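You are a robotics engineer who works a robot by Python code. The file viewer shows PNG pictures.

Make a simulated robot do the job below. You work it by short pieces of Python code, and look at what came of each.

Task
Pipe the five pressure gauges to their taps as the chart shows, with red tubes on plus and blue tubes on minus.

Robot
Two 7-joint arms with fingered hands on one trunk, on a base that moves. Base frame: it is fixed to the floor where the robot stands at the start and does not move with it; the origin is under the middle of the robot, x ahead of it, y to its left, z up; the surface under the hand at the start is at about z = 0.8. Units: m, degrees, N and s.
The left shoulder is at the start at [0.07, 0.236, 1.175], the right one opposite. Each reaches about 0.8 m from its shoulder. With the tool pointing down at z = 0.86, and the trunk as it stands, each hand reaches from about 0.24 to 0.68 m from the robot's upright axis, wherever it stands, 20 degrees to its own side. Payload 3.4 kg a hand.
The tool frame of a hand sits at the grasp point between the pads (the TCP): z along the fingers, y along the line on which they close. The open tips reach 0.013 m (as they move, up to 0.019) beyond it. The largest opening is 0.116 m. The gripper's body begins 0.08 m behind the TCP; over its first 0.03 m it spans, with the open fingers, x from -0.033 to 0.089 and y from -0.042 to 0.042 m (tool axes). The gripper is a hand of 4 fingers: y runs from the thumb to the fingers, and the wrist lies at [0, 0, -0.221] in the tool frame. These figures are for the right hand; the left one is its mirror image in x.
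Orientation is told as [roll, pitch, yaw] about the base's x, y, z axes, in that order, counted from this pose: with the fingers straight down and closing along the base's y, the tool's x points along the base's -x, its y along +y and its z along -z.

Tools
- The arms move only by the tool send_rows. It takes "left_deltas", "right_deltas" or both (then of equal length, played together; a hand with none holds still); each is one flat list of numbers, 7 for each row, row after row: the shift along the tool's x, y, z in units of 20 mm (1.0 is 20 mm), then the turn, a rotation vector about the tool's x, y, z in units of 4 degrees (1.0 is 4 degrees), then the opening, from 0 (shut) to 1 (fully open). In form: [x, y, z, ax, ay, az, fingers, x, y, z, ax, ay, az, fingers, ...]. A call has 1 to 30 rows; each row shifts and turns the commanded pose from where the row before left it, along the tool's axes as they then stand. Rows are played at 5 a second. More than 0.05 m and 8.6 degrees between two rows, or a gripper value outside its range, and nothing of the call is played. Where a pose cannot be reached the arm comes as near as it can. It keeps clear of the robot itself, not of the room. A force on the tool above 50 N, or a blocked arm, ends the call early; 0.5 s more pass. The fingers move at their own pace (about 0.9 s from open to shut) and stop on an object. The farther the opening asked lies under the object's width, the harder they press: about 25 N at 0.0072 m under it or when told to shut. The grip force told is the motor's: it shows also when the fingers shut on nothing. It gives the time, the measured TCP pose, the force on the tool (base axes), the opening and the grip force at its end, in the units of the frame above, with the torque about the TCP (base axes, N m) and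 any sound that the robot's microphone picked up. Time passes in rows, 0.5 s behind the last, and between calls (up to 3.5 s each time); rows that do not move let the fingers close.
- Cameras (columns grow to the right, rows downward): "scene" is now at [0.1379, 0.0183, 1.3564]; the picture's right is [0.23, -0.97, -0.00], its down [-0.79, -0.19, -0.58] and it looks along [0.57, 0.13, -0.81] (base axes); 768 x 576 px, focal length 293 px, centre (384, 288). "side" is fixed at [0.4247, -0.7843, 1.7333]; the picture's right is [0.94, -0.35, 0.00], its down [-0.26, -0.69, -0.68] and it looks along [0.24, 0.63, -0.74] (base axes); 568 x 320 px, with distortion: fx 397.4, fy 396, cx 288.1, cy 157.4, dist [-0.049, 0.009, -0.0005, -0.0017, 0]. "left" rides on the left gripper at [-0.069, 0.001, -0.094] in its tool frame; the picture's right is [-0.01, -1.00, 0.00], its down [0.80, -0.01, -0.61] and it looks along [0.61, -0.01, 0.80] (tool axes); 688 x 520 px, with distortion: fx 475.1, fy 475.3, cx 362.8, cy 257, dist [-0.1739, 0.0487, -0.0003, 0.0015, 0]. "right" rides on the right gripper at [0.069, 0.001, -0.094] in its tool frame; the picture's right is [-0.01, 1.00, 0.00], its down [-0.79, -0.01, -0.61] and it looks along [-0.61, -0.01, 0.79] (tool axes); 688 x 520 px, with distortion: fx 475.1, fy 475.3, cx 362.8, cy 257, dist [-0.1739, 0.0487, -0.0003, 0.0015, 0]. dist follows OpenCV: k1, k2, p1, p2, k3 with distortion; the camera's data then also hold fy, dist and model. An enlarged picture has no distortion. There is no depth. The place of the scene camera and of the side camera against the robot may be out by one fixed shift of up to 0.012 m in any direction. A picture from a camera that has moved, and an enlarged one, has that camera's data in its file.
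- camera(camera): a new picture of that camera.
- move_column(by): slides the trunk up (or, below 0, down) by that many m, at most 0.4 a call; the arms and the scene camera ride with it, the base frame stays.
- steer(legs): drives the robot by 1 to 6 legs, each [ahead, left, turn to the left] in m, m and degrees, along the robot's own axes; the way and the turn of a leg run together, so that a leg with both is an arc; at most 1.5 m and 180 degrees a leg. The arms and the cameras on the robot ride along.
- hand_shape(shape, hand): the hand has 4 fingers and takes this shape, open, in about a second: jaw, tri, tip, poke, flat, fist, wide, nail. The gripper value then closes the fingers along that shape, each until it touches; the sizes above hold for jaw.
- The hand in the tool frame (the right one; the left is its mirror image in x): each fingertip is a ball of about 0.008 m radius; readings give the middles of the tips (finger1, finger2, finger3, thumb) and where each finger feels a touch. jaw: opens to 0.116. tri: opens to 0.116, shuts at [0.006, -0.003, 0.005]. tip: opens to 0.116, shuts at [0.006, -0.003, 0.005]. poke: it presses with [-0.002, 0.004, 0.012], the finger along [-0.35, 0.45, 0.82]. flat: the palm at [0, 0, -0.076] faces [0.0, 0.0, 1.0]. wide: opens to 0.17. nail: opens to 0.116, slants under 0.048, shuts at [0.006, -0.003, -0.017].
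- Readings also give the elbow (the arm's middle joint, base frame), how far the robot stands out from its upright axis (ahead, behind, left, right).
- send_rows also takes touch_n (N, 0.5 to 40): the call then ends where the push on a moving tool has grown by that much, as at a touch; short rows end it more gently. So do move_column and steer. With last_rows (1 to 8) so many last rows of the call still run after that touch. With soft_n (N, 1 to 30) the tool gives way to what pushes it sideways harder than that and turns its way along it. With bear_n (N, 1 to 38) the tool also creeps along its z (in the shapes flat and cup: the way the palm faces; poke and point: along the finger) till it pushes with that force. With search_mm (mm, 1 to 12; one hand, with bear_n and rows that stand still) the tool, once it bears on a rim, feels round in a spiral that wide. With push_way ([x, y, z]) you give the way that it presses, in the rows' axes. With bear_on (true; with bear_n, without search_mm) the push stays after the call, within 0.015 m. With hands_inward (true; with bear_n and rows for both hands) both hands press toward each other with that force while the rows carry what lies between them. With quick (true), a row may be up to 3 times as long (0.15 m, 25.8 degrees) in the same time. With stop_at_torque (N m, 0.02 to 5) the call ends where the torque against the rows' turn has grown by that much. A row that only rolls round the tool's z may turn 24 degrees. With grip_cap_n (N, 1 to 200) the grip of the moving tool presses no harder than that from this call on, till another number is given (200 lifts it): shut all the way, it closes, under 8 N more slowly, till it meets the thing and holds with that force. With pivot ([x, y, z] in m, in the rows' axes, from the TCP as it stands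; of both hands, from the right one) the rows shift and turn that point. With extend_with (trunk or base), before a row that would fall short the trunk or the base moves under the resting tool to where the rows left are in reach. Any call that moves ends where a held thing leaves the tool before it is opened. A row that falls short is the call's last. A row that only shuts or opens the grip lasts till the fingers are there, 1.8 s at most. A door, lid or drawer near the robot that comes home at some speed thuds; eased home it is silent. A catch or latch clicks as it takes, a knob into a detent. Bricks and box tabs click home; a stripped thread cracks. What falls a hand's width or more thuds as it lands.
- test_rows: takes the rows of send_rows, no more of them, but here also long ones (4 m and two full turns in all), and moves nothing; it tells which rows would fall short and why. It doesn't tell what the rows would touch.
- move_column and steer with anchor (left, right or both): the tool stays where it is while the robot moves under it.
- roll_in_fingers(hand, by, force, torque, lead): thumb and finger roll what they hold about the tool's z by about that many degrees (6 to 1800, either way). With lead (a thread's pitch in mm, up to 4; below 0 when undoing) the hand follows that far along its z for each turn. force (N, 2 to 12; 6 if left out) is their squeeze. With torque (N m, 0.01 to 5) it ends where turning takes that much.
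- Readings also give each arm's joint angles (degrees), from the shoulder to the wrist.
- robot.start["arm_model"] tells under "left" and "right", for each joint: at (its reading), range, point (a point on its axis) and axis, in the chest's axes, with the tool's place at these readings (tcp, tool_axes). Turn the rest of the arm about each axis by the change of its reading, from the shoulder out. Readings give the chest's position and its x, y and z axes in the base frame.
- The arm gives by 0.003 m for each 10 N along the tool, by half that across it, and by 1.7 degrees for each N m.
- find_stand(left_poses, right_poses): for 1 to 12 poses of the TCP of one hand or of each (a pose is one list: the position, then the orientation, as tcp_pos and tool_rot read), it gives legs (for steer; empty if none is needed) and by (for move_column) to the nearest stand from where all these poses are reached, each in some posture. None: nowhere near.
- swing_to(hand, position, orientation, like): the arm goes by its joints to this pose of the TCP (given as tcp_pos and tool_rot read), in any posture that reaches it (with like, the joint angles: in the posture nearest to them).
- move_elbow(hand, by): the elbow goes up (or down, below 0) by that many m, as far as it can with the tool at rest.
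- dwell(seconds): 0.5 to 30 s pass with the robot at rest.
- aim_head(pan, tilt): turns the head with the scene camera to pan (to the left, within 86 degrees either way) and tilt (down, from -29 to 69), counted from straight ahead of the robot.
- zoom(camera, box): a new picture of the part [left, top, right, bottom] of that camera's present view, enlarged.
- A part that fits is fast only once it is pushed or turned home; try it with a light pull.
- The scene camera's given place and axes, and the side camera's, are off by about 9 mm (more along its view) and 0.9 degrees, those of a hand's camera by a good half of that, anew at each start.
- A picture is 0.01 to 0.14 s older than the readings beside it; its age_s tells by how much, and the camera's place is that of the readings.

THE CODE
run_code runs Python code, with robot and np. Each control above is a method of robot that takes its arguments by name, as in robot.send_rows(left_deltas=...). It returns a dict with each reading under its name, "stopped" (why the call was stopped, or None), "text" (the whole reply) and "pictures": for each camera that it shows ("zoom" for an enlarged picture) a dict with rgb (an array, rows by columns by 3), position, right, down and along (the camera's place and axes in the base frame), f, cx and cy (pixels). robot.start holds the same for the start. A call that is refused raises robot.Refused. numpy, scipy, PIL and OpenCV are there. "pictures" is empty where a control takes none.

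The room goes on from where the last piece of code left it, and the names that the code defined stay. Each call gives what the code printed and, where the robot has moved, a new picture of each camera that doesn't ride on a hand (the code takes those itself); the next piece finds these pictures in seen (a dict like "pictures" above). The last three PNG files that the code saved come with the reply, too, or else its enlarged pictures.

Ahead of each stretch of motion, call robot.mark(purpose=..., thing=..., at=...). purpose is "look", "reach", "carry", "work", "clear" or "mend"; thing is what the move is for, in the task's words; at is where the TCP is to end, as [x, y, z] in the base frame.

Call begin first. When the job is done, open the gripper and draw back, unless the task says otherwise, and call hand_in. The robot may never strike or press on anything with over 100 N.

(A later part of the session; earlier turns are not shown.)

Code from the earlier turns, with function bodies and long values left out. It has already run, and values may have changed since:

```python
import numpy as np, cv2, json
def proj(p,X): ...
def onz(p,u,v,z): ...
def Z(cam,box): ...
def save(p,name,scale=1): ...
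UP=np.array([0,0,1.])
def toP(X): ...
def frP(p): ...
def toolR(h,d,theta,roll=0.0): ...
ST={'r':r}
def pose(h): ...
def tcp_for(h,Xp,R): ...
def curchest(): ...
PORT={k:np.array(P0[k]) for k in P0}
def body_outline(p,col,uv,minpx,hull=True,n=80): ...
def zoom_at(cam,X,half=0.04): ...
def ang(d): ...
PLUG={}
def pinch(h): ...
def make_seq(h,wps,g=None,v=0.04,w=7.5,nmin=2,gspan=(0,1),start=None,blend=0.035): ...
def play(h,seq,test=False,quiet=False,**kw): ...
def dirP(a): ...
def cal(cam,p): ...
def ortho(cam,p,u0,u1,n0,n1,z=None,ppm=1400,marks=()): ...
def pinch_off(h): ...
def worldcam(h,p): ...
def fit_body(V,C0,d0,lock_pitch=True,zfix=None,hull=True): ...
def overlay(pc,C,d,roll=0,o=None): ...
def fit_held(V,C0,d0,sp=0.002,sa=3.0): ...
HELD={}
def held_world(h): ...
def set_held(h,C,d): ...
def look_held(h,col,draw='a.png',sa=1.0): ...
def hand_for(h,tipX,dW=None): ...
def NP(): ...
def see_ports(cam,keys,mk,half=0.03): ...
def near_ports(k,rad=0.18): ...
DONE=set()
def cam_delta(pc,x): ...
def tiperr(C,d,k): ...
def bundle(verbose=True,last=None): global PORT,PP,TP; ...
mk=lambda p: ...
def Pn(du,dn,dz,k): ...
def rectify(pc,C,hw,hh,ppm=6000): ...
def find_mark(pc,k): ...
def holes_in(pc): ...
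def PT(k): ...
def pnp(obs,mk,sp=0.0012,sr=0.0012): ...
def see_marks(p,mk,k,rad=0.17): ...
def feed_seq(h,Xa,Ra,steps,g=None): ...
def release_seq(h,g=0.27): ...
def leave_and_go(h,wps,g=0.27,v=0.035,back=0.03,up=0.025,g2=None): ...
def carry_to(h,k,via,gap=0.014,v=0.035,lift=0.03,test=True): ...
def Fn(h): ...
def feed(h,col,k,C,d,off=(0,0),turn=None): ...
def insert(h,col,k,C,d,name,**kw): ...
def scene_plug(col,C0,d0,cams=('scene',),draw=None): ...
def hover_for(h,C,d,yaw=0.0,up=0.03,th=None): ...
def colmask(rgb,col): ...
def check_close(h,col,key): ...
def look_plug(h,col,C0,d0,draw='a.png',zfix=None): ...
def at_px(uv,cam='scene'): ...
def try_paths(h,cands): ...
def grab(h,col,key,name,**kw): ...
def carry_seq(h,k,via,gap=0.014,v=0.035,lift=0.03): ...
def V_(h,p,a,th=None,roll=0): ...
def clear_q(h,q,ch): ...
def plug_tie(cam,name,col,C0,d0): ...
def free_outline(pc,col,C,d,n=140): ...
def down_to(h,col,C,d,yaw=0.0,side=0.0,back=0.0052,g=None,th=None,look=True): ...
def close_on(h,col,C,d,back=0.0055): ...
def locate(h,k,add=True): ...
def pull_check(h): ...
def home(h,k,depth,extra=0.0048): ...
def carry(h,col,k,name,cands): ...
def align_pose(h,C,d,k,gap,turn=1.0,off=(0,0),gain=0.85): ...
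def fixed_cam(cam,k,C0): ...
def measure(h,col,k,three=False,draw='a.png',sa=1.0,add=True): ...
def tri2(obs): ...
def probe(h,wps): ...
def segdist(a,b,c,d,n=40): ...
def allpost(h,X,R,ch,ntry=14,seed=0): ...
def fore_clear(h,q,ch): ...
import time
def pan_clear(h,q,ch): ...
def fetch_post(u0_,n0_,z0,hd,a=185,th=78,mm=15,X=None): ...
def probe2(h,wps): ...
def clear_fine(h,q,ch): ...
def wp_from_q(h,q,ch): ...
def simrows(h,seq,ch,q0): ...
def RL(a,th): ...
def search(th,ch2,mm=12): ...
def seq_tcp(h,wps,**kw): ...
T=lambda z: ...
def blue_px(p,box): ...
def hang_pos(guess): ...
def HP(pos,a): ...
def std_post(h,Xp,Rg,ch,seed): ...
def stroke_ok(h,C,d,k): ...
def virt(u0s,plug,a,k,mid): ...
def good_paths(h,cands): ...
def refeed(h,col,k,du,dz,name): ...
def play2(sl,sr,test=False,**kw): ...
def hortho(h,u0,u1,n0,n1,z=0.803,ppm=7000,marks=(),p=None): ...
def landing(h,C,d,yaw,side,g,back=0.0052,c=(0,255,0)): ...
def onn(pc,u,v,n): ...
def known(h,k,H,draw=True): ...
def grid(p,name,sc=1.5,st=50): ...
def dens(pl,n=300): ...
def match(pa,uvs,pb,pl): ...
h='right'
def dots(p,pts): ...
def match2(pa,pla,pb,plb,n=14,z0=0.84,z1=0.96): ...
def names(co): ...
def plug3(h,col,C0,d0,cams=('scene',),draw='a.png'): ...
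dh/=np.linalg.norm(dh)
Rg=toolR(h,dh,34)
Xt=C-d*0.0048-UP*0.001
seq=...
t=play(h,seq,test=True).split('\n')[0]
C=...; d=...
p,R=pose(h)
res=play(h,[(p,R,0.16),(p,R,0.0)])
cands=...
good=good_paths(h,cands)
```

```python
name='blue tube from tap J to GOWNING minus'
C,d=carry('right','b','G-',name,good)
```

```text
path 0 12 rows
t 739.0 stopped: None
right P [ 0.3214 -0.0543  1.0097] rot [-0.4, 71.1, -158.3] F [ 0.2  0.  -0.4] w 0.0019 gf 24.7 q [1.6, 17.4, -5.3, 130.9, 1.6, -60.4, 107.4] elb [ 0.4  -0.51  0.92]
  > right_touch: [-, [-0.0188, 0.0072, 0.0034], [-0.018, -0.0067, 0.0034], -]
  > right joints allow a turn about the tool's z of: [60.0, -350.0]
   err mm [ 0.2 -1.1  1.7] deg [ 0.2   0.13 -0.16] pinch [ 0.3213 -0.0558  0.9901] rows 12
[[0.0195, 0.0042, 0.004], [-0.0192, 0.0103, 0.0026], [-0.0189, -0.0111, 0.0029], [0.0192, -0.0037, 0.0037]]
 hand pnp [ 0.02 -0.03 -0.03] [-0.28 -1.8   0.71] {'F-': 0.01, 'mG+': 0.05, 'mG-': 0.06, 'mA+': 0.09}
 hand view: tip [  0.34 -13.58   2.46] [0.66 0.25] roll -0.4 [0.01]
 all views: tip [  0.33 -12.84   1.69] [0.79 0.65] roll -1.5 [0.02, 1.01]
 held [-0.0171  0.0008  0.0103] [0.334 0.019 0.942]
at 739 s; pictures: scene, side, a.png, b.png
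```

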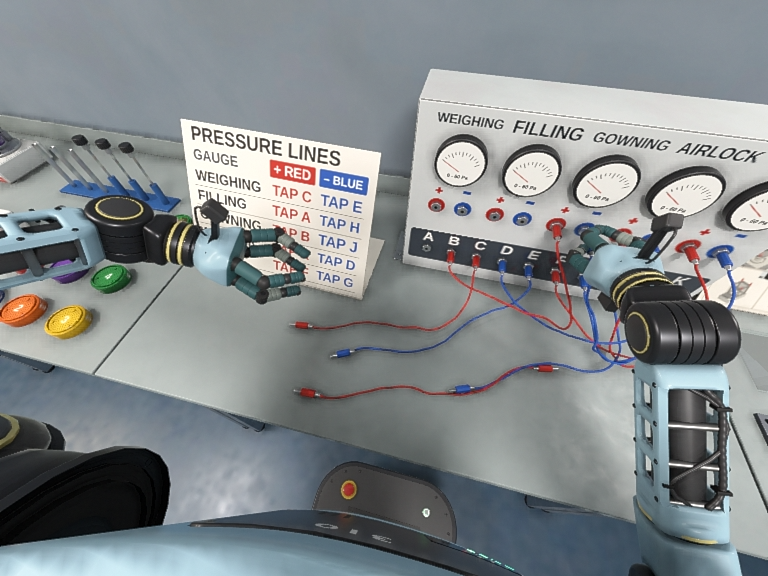

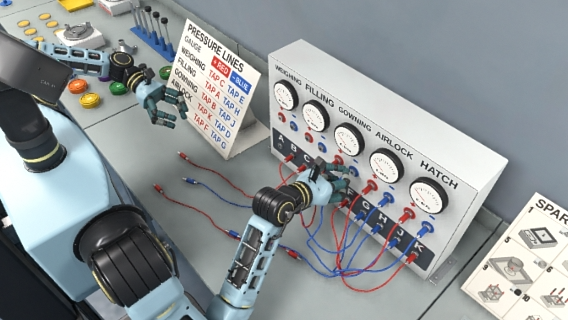

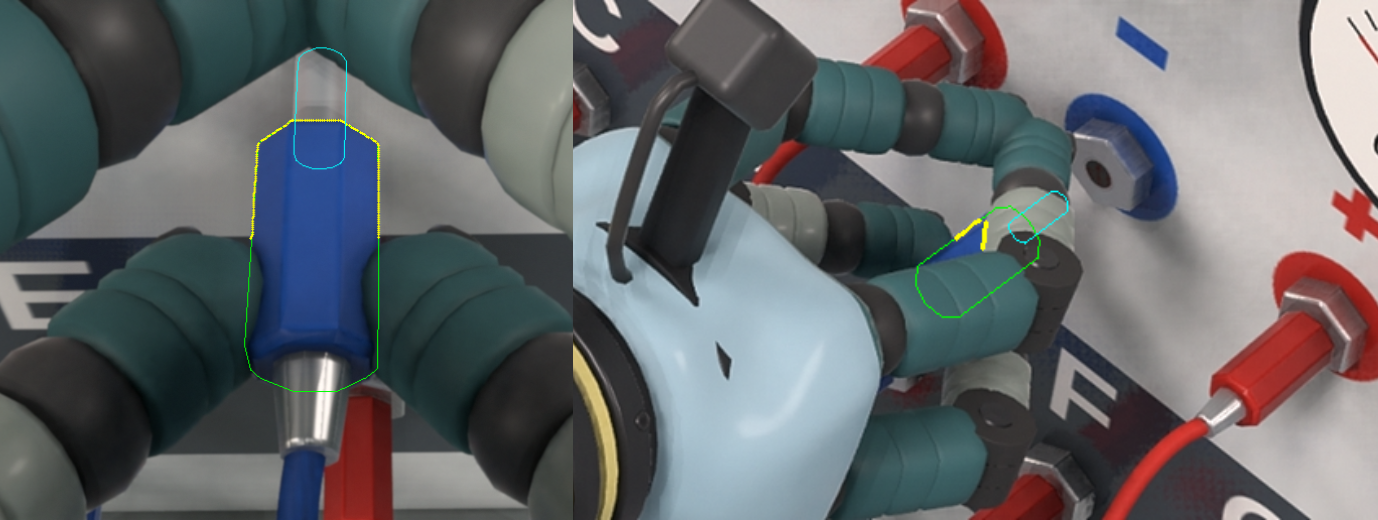

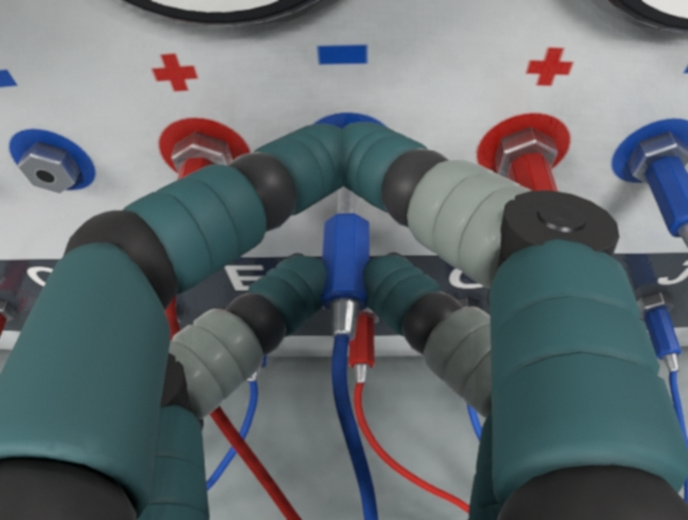

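```python
C=C+UP*0.0005-NP()*0.0005
if stroke_ok(h,C,d,'G-'): ok,C,d=insert(h,'b','G-',C,d,name);print(ok)
```

```text
every row is in reach
t 741.0 stopped: None
right P [ 0.321  -0.0367  1.0072] rot [-0.2, 70.9, -158.0] F [ 1.1 -3.   0.6] w 0.0019 gf 24.6 q [4.8, 17.5, -6.6, 126.7, 1.4, -59.2, 107.9] elb [ 0.4  -0.49  0.92]
  > right_touch: [-, [-0.0189, 0.0074, 0.0031], [-0.0183, -0.0059, 0.0029], -]
  > right joints allow a turn about the tool's z of: [60.0, -360.0]
   err mm [ 0.   0.1 -0.6] deg [-0.2  -0.07  0.11] pinch [ 0.321  -0.0382  0.9876] rows 8
 hand pnp [ 0.02 -0.01  0.05] [-1.   -0.35  1.79] {'F-': 0.04, 'mG+': 0.07, 'mG-': 0.02, 'mA+': 0.0}
 hand view: tip [-0.11  3.2  -0.99] [1.36 1.23] roll 0.2 [0.02]
 held [-0.0162  0.0011  0.009 ] [0.347 0.029 0.937]
t 743.0 stopped: None
right P [ 0.3208 -0.0253  1.0084] rot [0.1, 70.6, -157.8] F [  0.7 -10.7   0. ] w 0.002 gf 24.9 q [7.6, 17.0, -7.0, 123.7, 1.9, -59.5, 107.3] elb [ 0.4  -0.48  0.92]
  > right_touch: [-, [-0.0187, 0.0071, 0.0032], [-0.0195, -0.0063, 0.0023], -]
  > right joints allow a turn about the tool's z of: [60.0, -360.0]
  > heard: snap
   err mm [-0.1 -3.8  1.2] deg [-0.3  -0.1  -0.08] pinch [ 0.3208 -0.0269  0.9888] rows 7
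t 743.8 stopped: None
right P [ 0.3209 -0.0276  1.0073] rot [0.2, 71.1, -157.6] F [1.7 7.6 1.5] w 0.0019 gf 25.1 q [6.2, 17.0, -6.6, 125.2, 1.5, -58.9, 107.3] elb [ 0.4  -0.49  0.92]
  > right_touch: [-, [-0.0189, 0.0067, 0.0027], [-0.0199, -0.0055, 0.0028], -]
  > right joints allow a turn about the tool's z of: [60.0, -360.0]
   err mm [ 0.   7.  -1.1] deg [ 0.5  -0.03  0.11] pinch [ 0.3209 -0.029   0.9877] rows 4
 pull 7.6 N, moved -2.1 mm
True
at 744 s; pictures: scene, side, a.png, c.png
```

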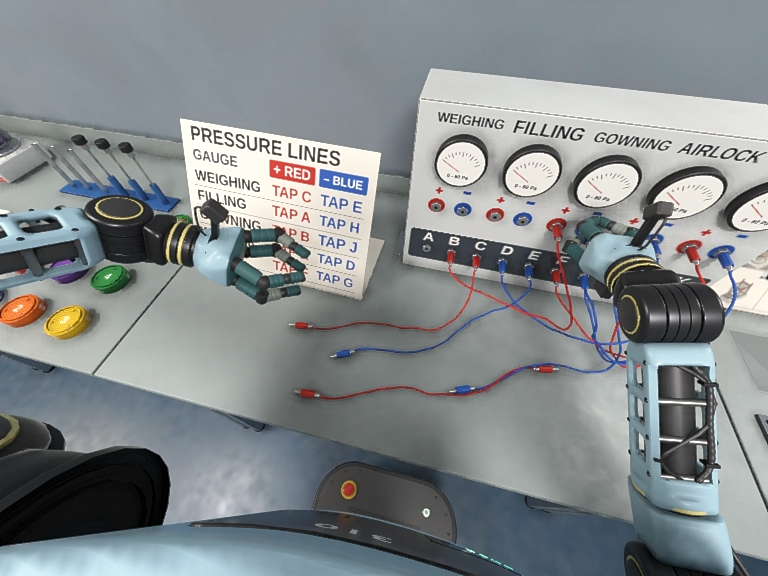

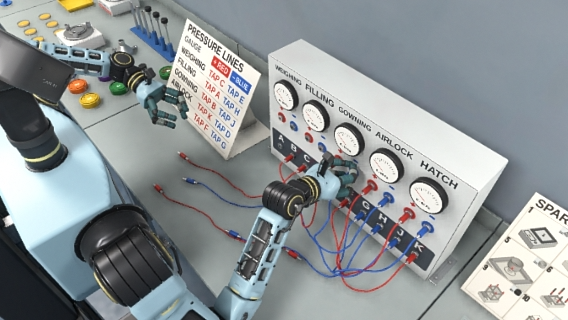

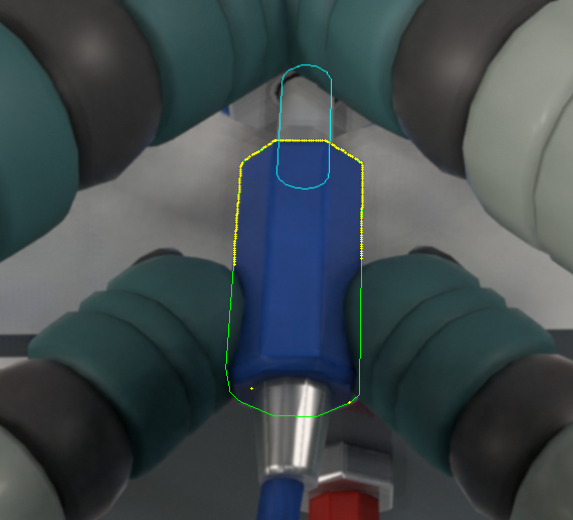

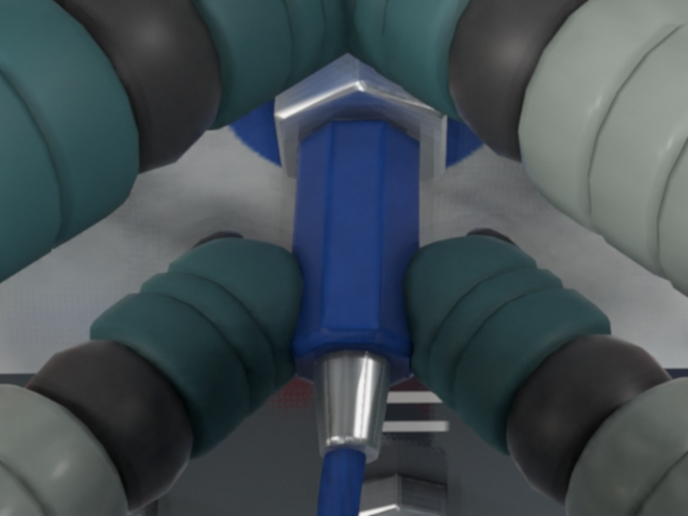

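```python
DONE.add('G-')
C,d=scene_plug('r',frP([-0.115,-0.352,0.8064]),dirP(185),draw='a.png');PLUG['r4L']=(C,d)
pz=Z('scene',[270,230,590,470]);save(ortho('scene',pz,-0.25,0.42,-0.42,-0.02,ppm=2000),'b.png')
for yaw in (-4,-12):
  for via in ([V_(h,[0.25,-0.17,0.975],135,26),V_(h,[0.05,-0.29,0.90],172,24)],[V_(h,[0.24,-0.15,0.97],140,30),V_(h,[0.03,-0.28,0.89],175,28)]):
    Xh,Rh=hover_for(h,C,d,yaw,up=.025)
    s=leave_and_go(h,via+[(Xh,Rh)],g=0.25,g2=0.27,back=0.042,up=0.018,v=0.04)
    full=s+[(tcp_for(h,C-d*0.006-UP*0.004,Rh),Rh,0.27)]
    print(yaw,len(s),play(h,full,test=True).split('\n')[0][:220],simrows(h,full,curchest(),np.array(ST['r'][h+'_joint angles']))[-1].round(0))
```

```text
seen [-0.1048 -0.3542  0.8064] -175.4 rms 0.12
-4 22 every row is in reach [  1.  14. -56. 105.  61. -41.  33.]
-4 23 every row is in reach [  1.  13. -55. 105.  61. -41.  33.]
-12 22 every row is in reach [ -4.  13. -56. 108.  48. -35.  42.]
-12 23 every row is in reach [ -4.  14. -56. 108.  48. -35.  42.]
at 744 s; pictures: scene, side, a.png, b.png
```

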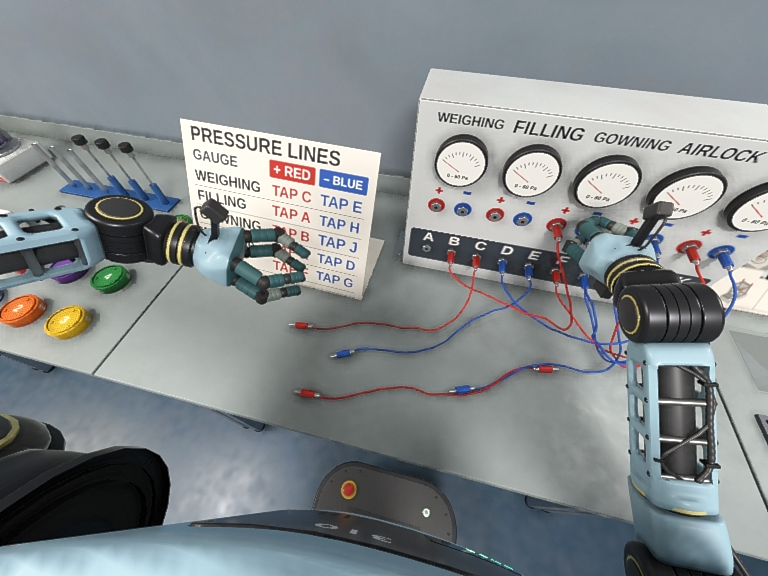

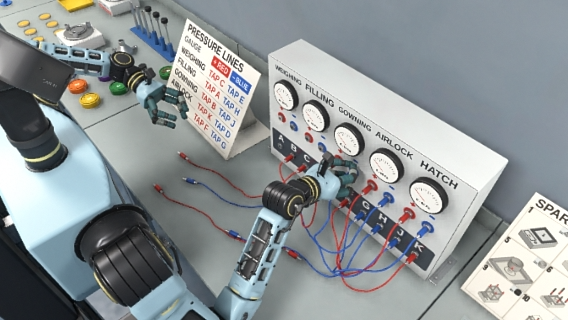

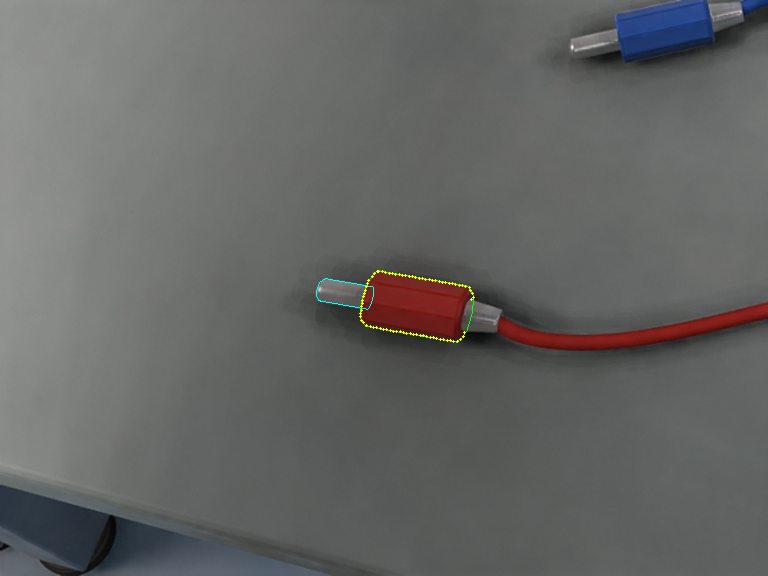

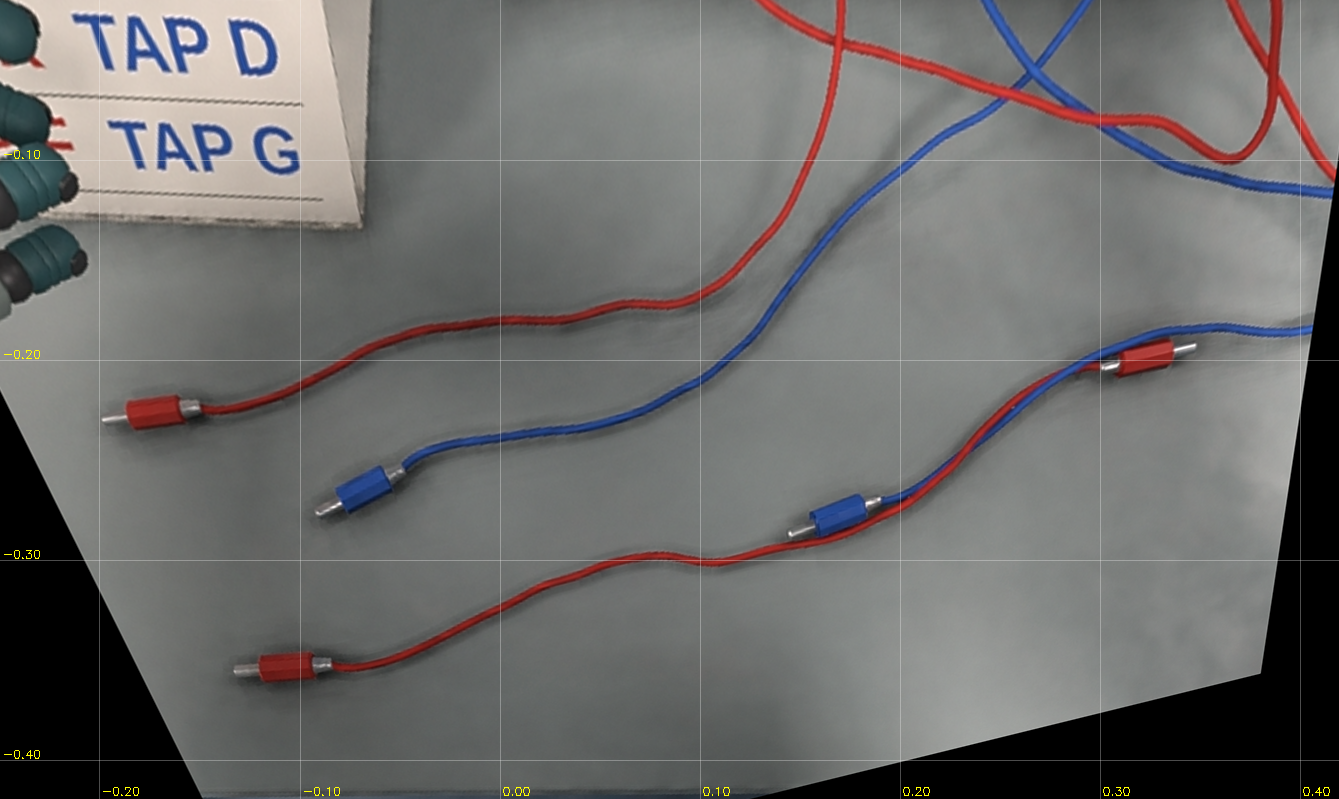

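```python
Xh,Rh=hover_for(h,C,d,-3,up=.025)
s=leave_and_go(h,[V_(h,[0.25,-0.175,0.985],135,26),V_(h,[0.04,-0.295,0.895],172,24),(Xh,Rh)],g=0.25,g2=0.27,back=0.045,up=0.018,v=0.04)
t=play(h,s,test=True).split('\n')[0];print(t)
if t.startswith('every'):
    robot.mark(purpose='reach',thing='left plug of the red tube for FILLING plus',at=s[-1][0].tolist())
    play(h,s);time.sleep(1.0)
    ok=grab(h,'r','r4L','left plug of the red tube for FILLING plus',yaw=-2);print(ok)
```

```text
every row is in reach
t 750.5 stopped: None
right P [-0.099  -0.358   0.8519] rot [-0.3, 70.0, -67.3] F [ 0.1 -0.5 -0.2] w 0.0314 gf 0.0 q [1.0, 13.3, -54.5, 110.7, 56.8, -45.5, 38.7] elb [ 0.36 -0.52  0.9 ]
  > right joints allow a turn about the tool's z of: [100.0, -360.0]
   err mm [-2.3 -4.5 -0.1] deg [-0.1  -0.   -0.01] pinch [-0.0972 -0.358   0.8323] rows 22
plug [-0.1045 -0.354   0.8054] ang -175.5 roll -0.5 res [0.02]
t 753.2 stopped: stopped in row 10 (right hand): the force on the tool changed by as much as was asked; the commanded pose now lies on the row's line, as far along as the tool got
right P [-0.1    -0.3524  0.827 ] rot [-0.3, 70.0, -66.6] F [-0.5 -1.2  1.9] w 0.0315 gf 0.1 q [2.1, 12.9, -54.9, 104.6, 62.3, -43.1, 32.0] elb [ 0.36 -0.51  0.9 ]
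  > right_touch: [-, [-0.0238, 0.0248, 0.0124], [-0.0243, -0.0251, 0.0111], -]
  > right joints allow a turn about the tool's z of: [120.0, -360.0]
  > stopped in row 10 (right hand): the force on the tool changed by as much as was asked; the commanded pose now lies on the row's line, as far along as the tool got
   err mm [1.  1.2 5.5] deg [-0.1  -0.   -0.22] pinch [-0.0982 -0.3524  0.8074] rows 11
plug [-0.1043 -0.3544  0.8067] ang -175.3 roll -0.0 res [0.02]
 plug centre from pinch: along 6.2 side 1.5 up -0.8
t 756.5 stopped: None
right P [-0.0994 -0.3531  0.8263] rot [-0.4, 70.0, -66.8] F [ 0.2 -0.7 -0.3] w 0.004 gf 25.2 q [2.0, 13.1, -54.9, 105.0, 62.2, -43.2, 32.2] elb [ 0.36 -0.51  0.91]
  > right_touch: [-, [-0.0193, 0.0057, 0.0031], [-0.0195, -0.0056, 0.0028], -]
  > right joints allow a turn about the tool's z of: [120.0, -360.0]
   err mm [ 0.6 -0.7 -0.7] deg [-0.03 -0.   -0.11] pinch [-0.0976 -0.3531  0.8067] rows 2
[[0.0195, 0.0045, 0.0035], [-0.0191, 0.0111, 0.0025], [-0.0185, -0.0114, 0.0044], [0.0196, -0.0056, 0.0025]]
held tool [-0.0172  0.0005  0.0101] [ 0.341 -0.03   0.94 ] world [-0.103  -0.3527  0.8067] ang -176.2 pitch -0.1 roll -0.2 [0.02]
True
at 757 s; pictures: scene, side, a.png, b.png, c.png
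```

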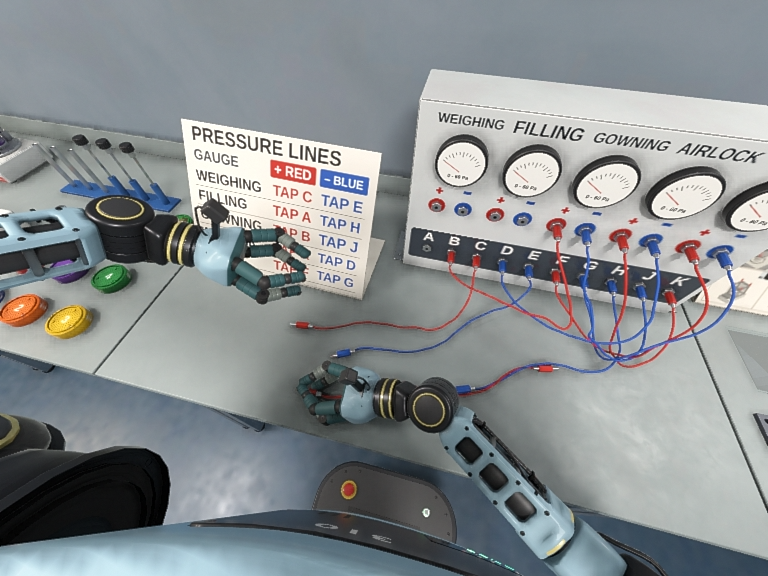

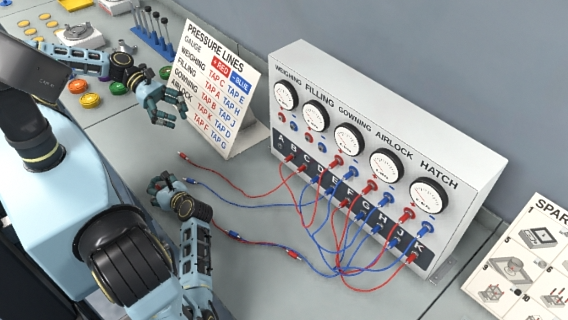

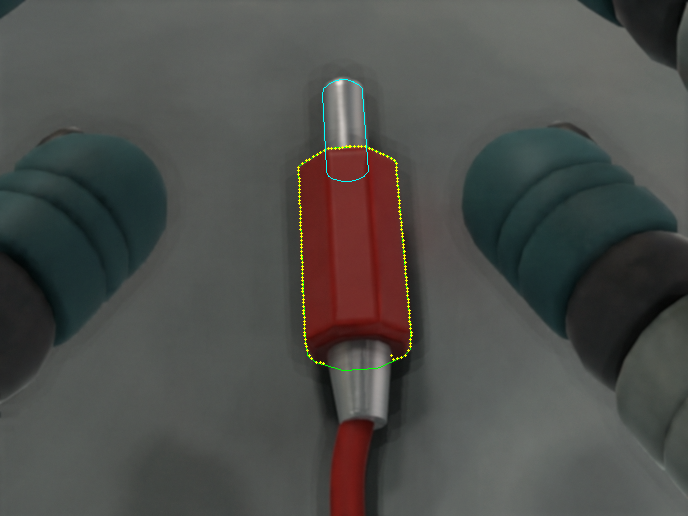

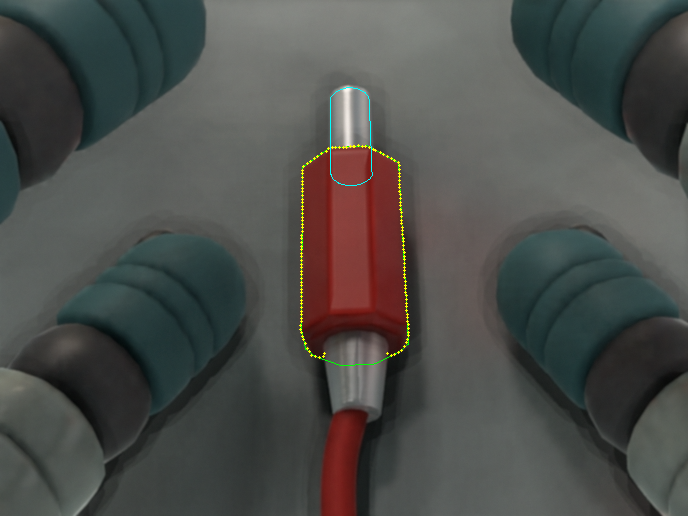

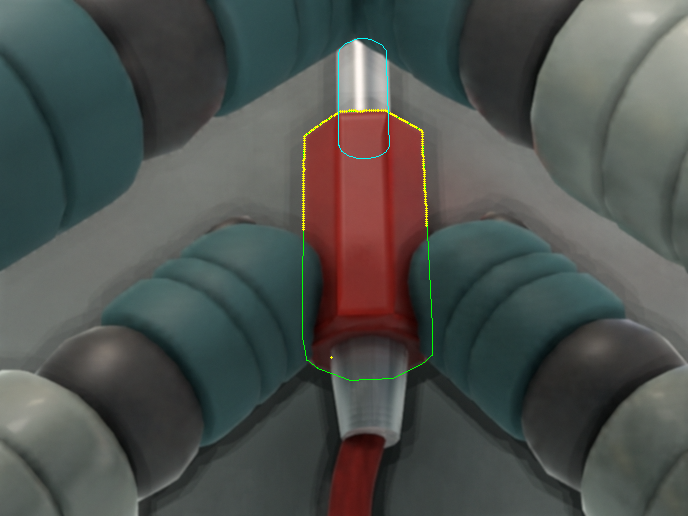

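```python
def vias(a2,th2,th4,n2=-0.305): return [V_(h,[-0.035,-0.328,0.955],184,20),V_(h,[-0.002,n2,1.043],a2,th2),V_(h,[0.018,-0.17,1.045],152,24),V_(h,[0.04,-0.115,0.96],115,th4)]
cands=[carry_seq(h,'A',vias(*a),lift=0.03,v=0.038) for a in ((182,18,30),(186,14,36),(184,16,40,-0.29))]
good=good_paths(h,cands)
if good:
    for p_,R_,g_ in good[0]: X_=toP(p_+R_@pinch_off(h));print(X_.round(3),toP(p_-R_[:,2]*0.221).round(3),np.linalg.norm(X_-[0.228,-0.25,0.803]).round(3))
```

```text
22 every row is in reach [ 18.  -8. -44.  86. -47. -57. 147.]
23 every row is in reach [ 22.  -4. -49.  86. -43. -60. 152.]
23 every row is in reach [ 24.  -2. -52.  86. -42. -62. 154.]
[-0.098 -0.353  0.825] [ 0.108 -0.345  0.92 ] 0.342
[-0.086 -0.348  0.859] [ 0.12  -0.339  0.954] 0.334
[-0.069 -0.342  0.891] [ 0.136 -0.331  0.986] 0.323
[-0.052 -0.335  0.923] [ 0.153 -0.322  1.018] 0.316
[-0.035 -0.328  0.955] [ 0.17  -0.314  1.049] 0.314
[-0.023 -0.319  0.988] [ 0.186 -0.302  1.075] 0.319
[-0.01  -0.311  1.021] [ 0.202 -0.29   1.1  ] 0.329
[-0.001 -0.295  1.043] [ 0.213 -0.282  1.119] 0.335
[ 0.004 -0.267  1.044] [ 0.214 -0.279  1.127] 0.329
[ 0.008 -0.24   1.044] [ 0.212 -0.276  1.135] 0.327
[ 0.012 -0.212  1.044] [ 0.207 -0.272  1.143] 0.326
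[ 0.016 -0.184  1.045] [ 0.199 -0.267  1.15 ] 0.328
[ 0.02  -0.165  1.037] [ 0.188 -0.267  1.15 ] 0.325
[ 0.024 -0.155  1.021] [ 0.176 -0.272  1.142] 0.314
[ 0.028 -0.144  1.006] [ 0.162 -0.276  1.134] 0.303
[ 0.032 -0.134  0.99 ] [ 0.146 -0.276  1.125] 0.294
[ 0.036 -0.124  0.974] [ 0.128 -0.275  1.116] 0.286
[ 0.04  -0.114  0.957] [ 0.111 -0.272  1.103] 0.278
[ 0.042 -0.104  0.936] [ 0.097 -0.279  1.071] 0.271
[ 0.045 -0.095  0.915] [ 0.082 -0.283  1.037] 0.265
[ 0.047 -0.086  0.894] [ 0.066 -0.284  1.002] 0.261
[ 0.049 -0.074  0.875] [ 0.049 -0.28   0.971] 0.261
[ 0.049 -0.057  0.874] [ 0.048 -0.263  0.969] 0.273
at 757 s; pictures: scene, side
```

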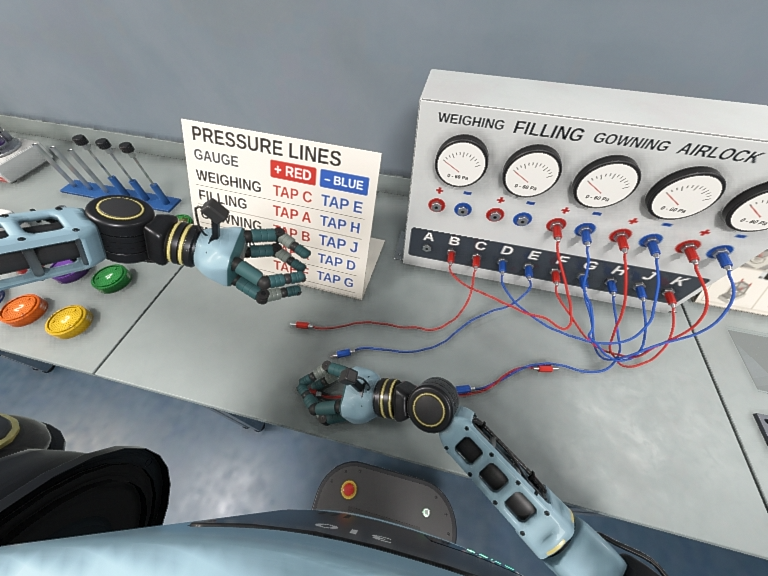

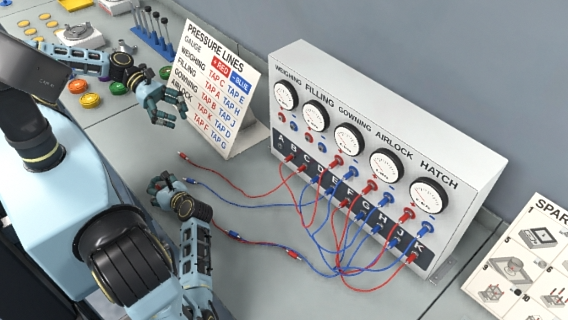

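```python
name='red tube to tap A (FILLING plus)'
X0,R0_=pinch(h);vv=vias(186,14,36)
s1=make_seq(h,[(X0+UP*0.03,R0_)]+vv[:3],v=0.036)
robot.mark(purpose='carry',thing=name,at=good[0][-1][0].tolist())
play(h,s1);time.sleep(1.0)
save(zoom_at('scene',frP([0.2,-0.24,0.82]),0.13),'a.png',1.3);save(zoom_at('side',frP([0.2,-0.24,0.82]),0.13),'b.png',1.8);save(robot.camera(camera=h)['pictures'][h],'c.png')
```

```text
t 759.9 stopped: None
right P [ 0.0146 -0.1653  1.0634] rot [-0.5, 66.0, -96.5] F [ 0.2 -0.2 -0.5] w 0.004 gf 25.5 q [27.8, 14.5, -33.4, 127.1, 44.8, -70.9, 86.8] elb [ 0.38 -0.4   0.95]
  > right_touch: [-, [-0.0188, 0.007, 0.0032], [-0.0192, -0.006, 0.003], -]
  > right joints allow a turn about the tool's z of: [70.0, -360.0]
   err mm [-0.6  3.2 -1. ] deg [-0.18  0.1   0.53] pinch [ 0.0174 -0.1668  1.044 ] rows 14
at 760 s; pictures: scene, side, a.png, b.png, c.png
```

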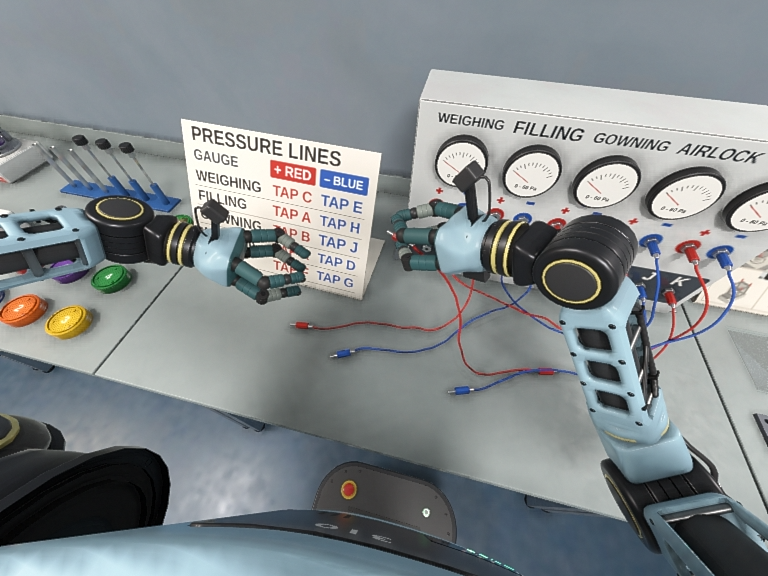

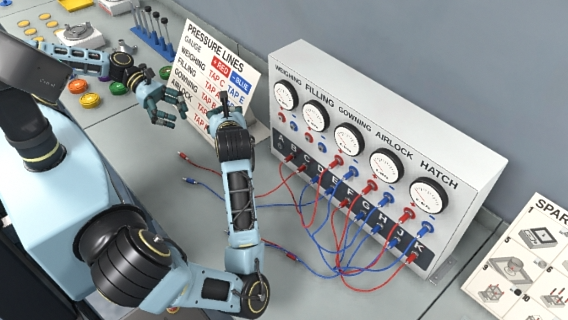

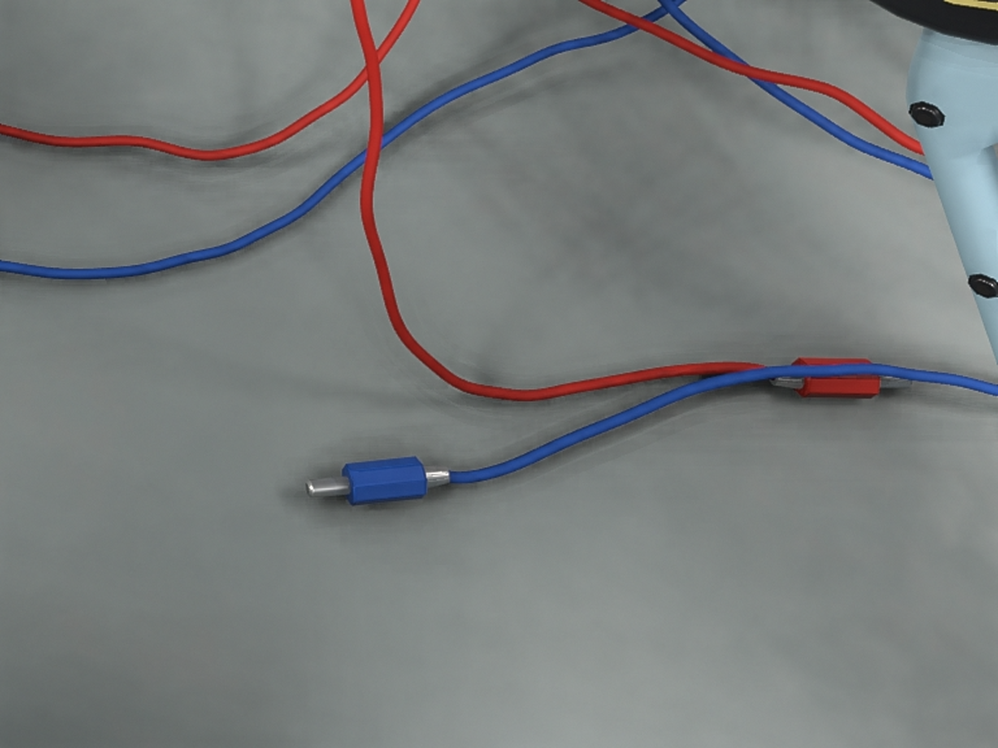

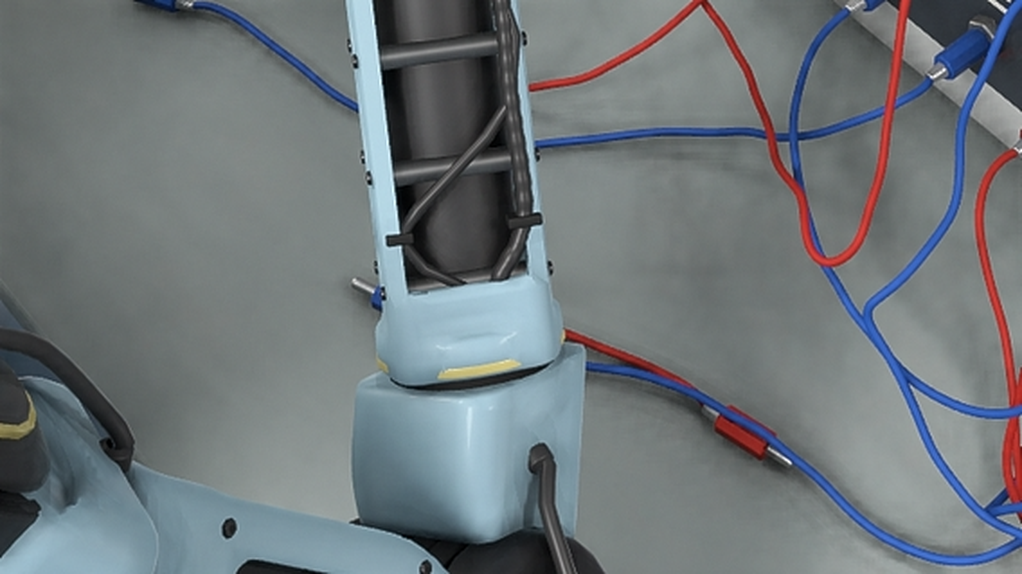

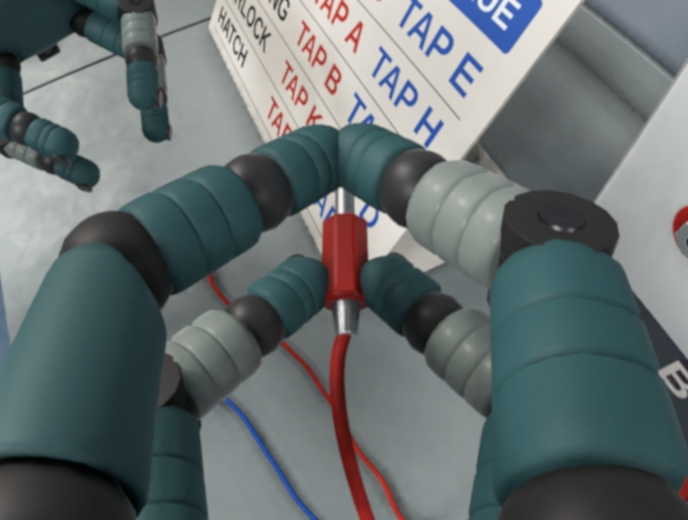

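```python
look_held(h,'r',draw=None,sa=3)
cands=[carry_seq(h,'A',[V_(h,[0.04,-0.115,0.96],115,th4)],lift=0,v=0.036) for th4 in (30,36,40)]
good=good_paths(h,cands)
C,d=carry(h,'r','A',name,good)
```

```text
held tool [-0.0177  0.0006  0.0114] [ 0.333 -0.015  0.943] world [ 0.012  -0.1633  1.0426] ang 153.4 pitch -4.5 roll -0.6 [0.02]
11 every row is in reach [ 18.  -7. -45.  86. -48. -57. 148.]
11 every row is in reach [ 21.  -4. -49.  86. -44. -60. 152.]
12 every row is in reach [ 23.  -2. -52.  86. -42. -61. 154.]
path 0 11 rows
t 762.8 stopped: None
right P [ 0.0482 -0.0567  0.8971] rot [0.2, 70.6, -158.3] F [ 0.6 -0.2  0.1] w 0.004 gf 25.0 q [17.1, -1.8, -52.0, 93.4, -46.5, -63.9, 151.6] elb [ 0.29 -0.45  0.92]
  > right_touch: [-, [-0.0187, 0.0067, 0.003], [-0.0186, -0.0066, 0.0032], -]
  > right joints allow a turn about the tool's z of: [20.0, -360.0]
   err mm [-0.5 -0.6  2.4] deg [ 0.06 -0.07 -0.06] pinch [ 0.0482 -0.0583  0.8775] rows 11
[[0.0195, 0.0045, 0.0035], [-0.0191, 0.0111, 0.0025], [-0.0185, -0.0114, 0.0044], [0.0196, -0.0056, 0.0025]]
 hand pnp [ 0.01 -0.02  0.01] [-0.41 -0.69  0.5 ] {'mA': 0.05, 'mB': 0.05}
 hand view: tip [ -0.9  -14.03   3.02] [-0.32  0.13] roll -0.1 [0.02]
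 all views: tip [ -0.89 -14.39   3.59] [-0.46  0.33] roll -1.0 [0.03, 0.3]
 held [-0.0169  0.0009  0.0103] [ 0.337 -0.014  0.941]
at 763 s; pictures: scene, side, a.png, b.png
```

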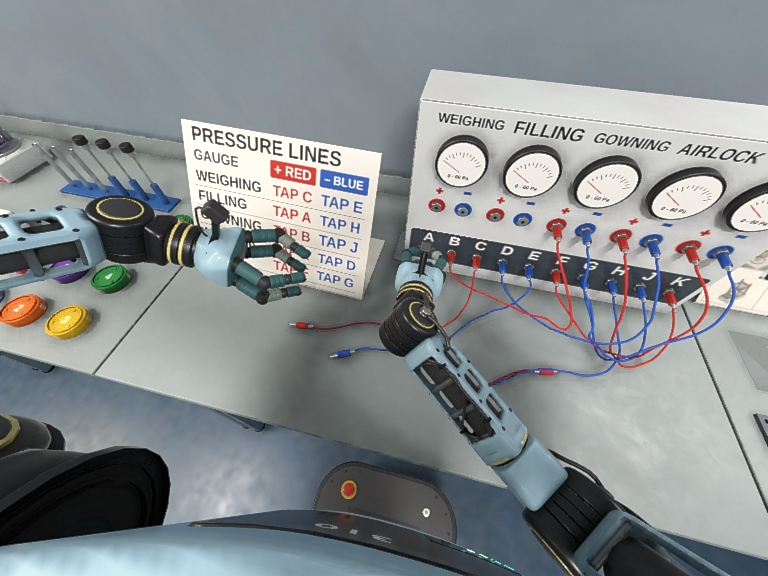

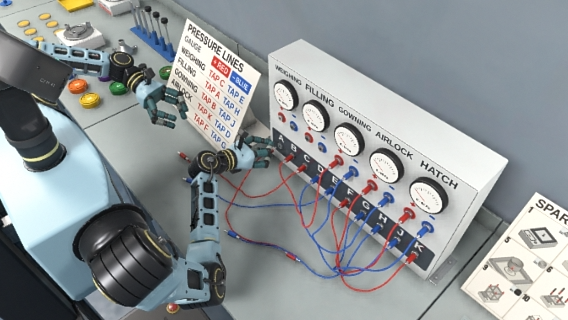

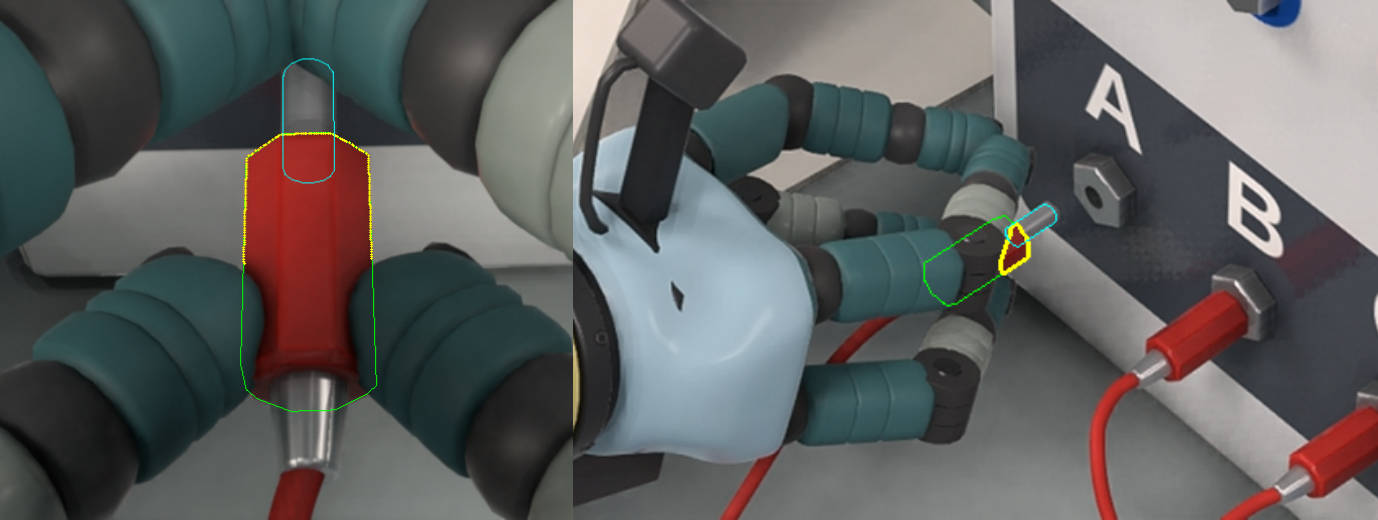

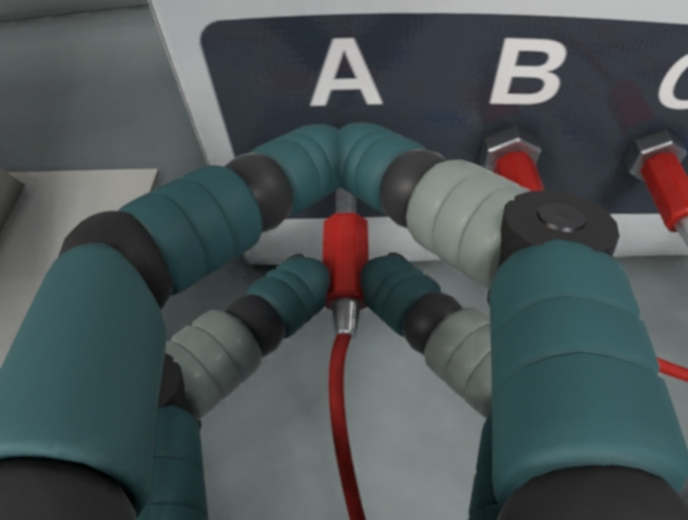

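```python
C=C-UP*0.0003
if stroke_ok(h,C,d,'A'): ok,C,d=insert(h,'r','A',C,d,name);print(ok)
```

```text
every row is in reach
t 764.9 stopped: None
right P [ 0.0501 -0.0394  0.8927] rot [0.1, 70.6, -158.4] F [ 0.3 -3.6  0.6] w 0.004 gf 24.6 q [19.1, -2.7, -50.5, 89.5, -45.4, -61.6, 151.9] elb [ 0.29 -0.44  0.92]
  > right_touch: [-, [-0.0197, 0.0071, 0.003], [-0.0192, -0.0061, 0.0031], -]
  > right joints allow a turn about the tool's z of: [20.0, -360.0]
   err mm [ 1.2 -1.3 -1.6] deg [-0.    0.03 -0.01] pinch [ 0.0501 -0.041   0.8731] rows 8
 hand pnp [ 0.01  0.02 -0.18] [-1.47 -0.44  0.16] {'mA': 0.43, 'mB': 0.51}
 hand view: tip [0.14 1.94 0.16] [-0.29  1.62] roll 0.1 [0.04]
 held [-0.0168  0.0008  0.0097] [ 0.359 -0.008  0.933]
NOT IN
False
at 765 s; pictures: scene, side, a.png
```

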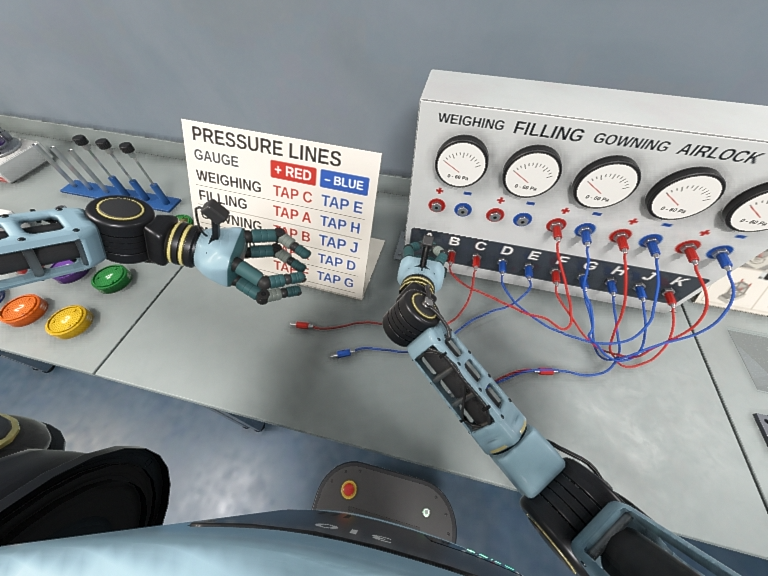

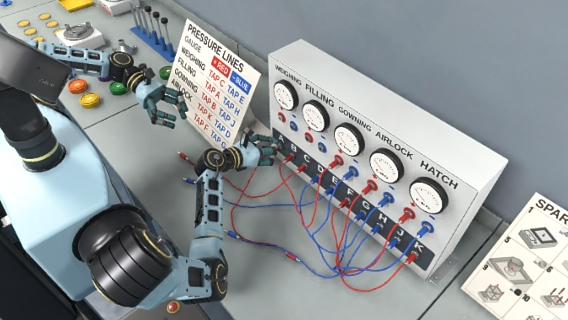

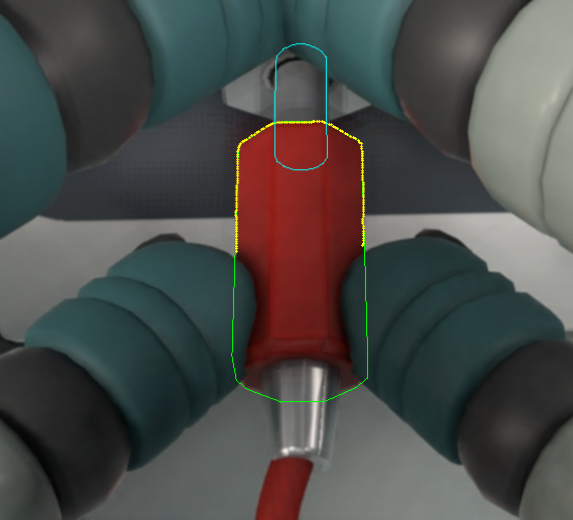

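```python
C,d=measure(h,'r','A',three=True,add=False,sa=1);save(zoom_at('side',PORT['A'],0.025),'b.png',1.8)
```

```text
hand pnp [ 0.01  0.02 -0.18] [-1.47 -0.45  0.16] {'mA': 0.43, 'mB': 0.51}
 hand view: tip [0.18 2.   0.14] [-0.19  1.76] roll -0.0 [0.05]
 all views: tip [0.22 1.68 0.75] [-0.2   2.38] roll -0.7 [0.04, 1.03]
 held [-0.0167  0.0009  0.0094] [ 0.371 -0.007  0.929]
at 765 s; pictures: a.png, b.png
```

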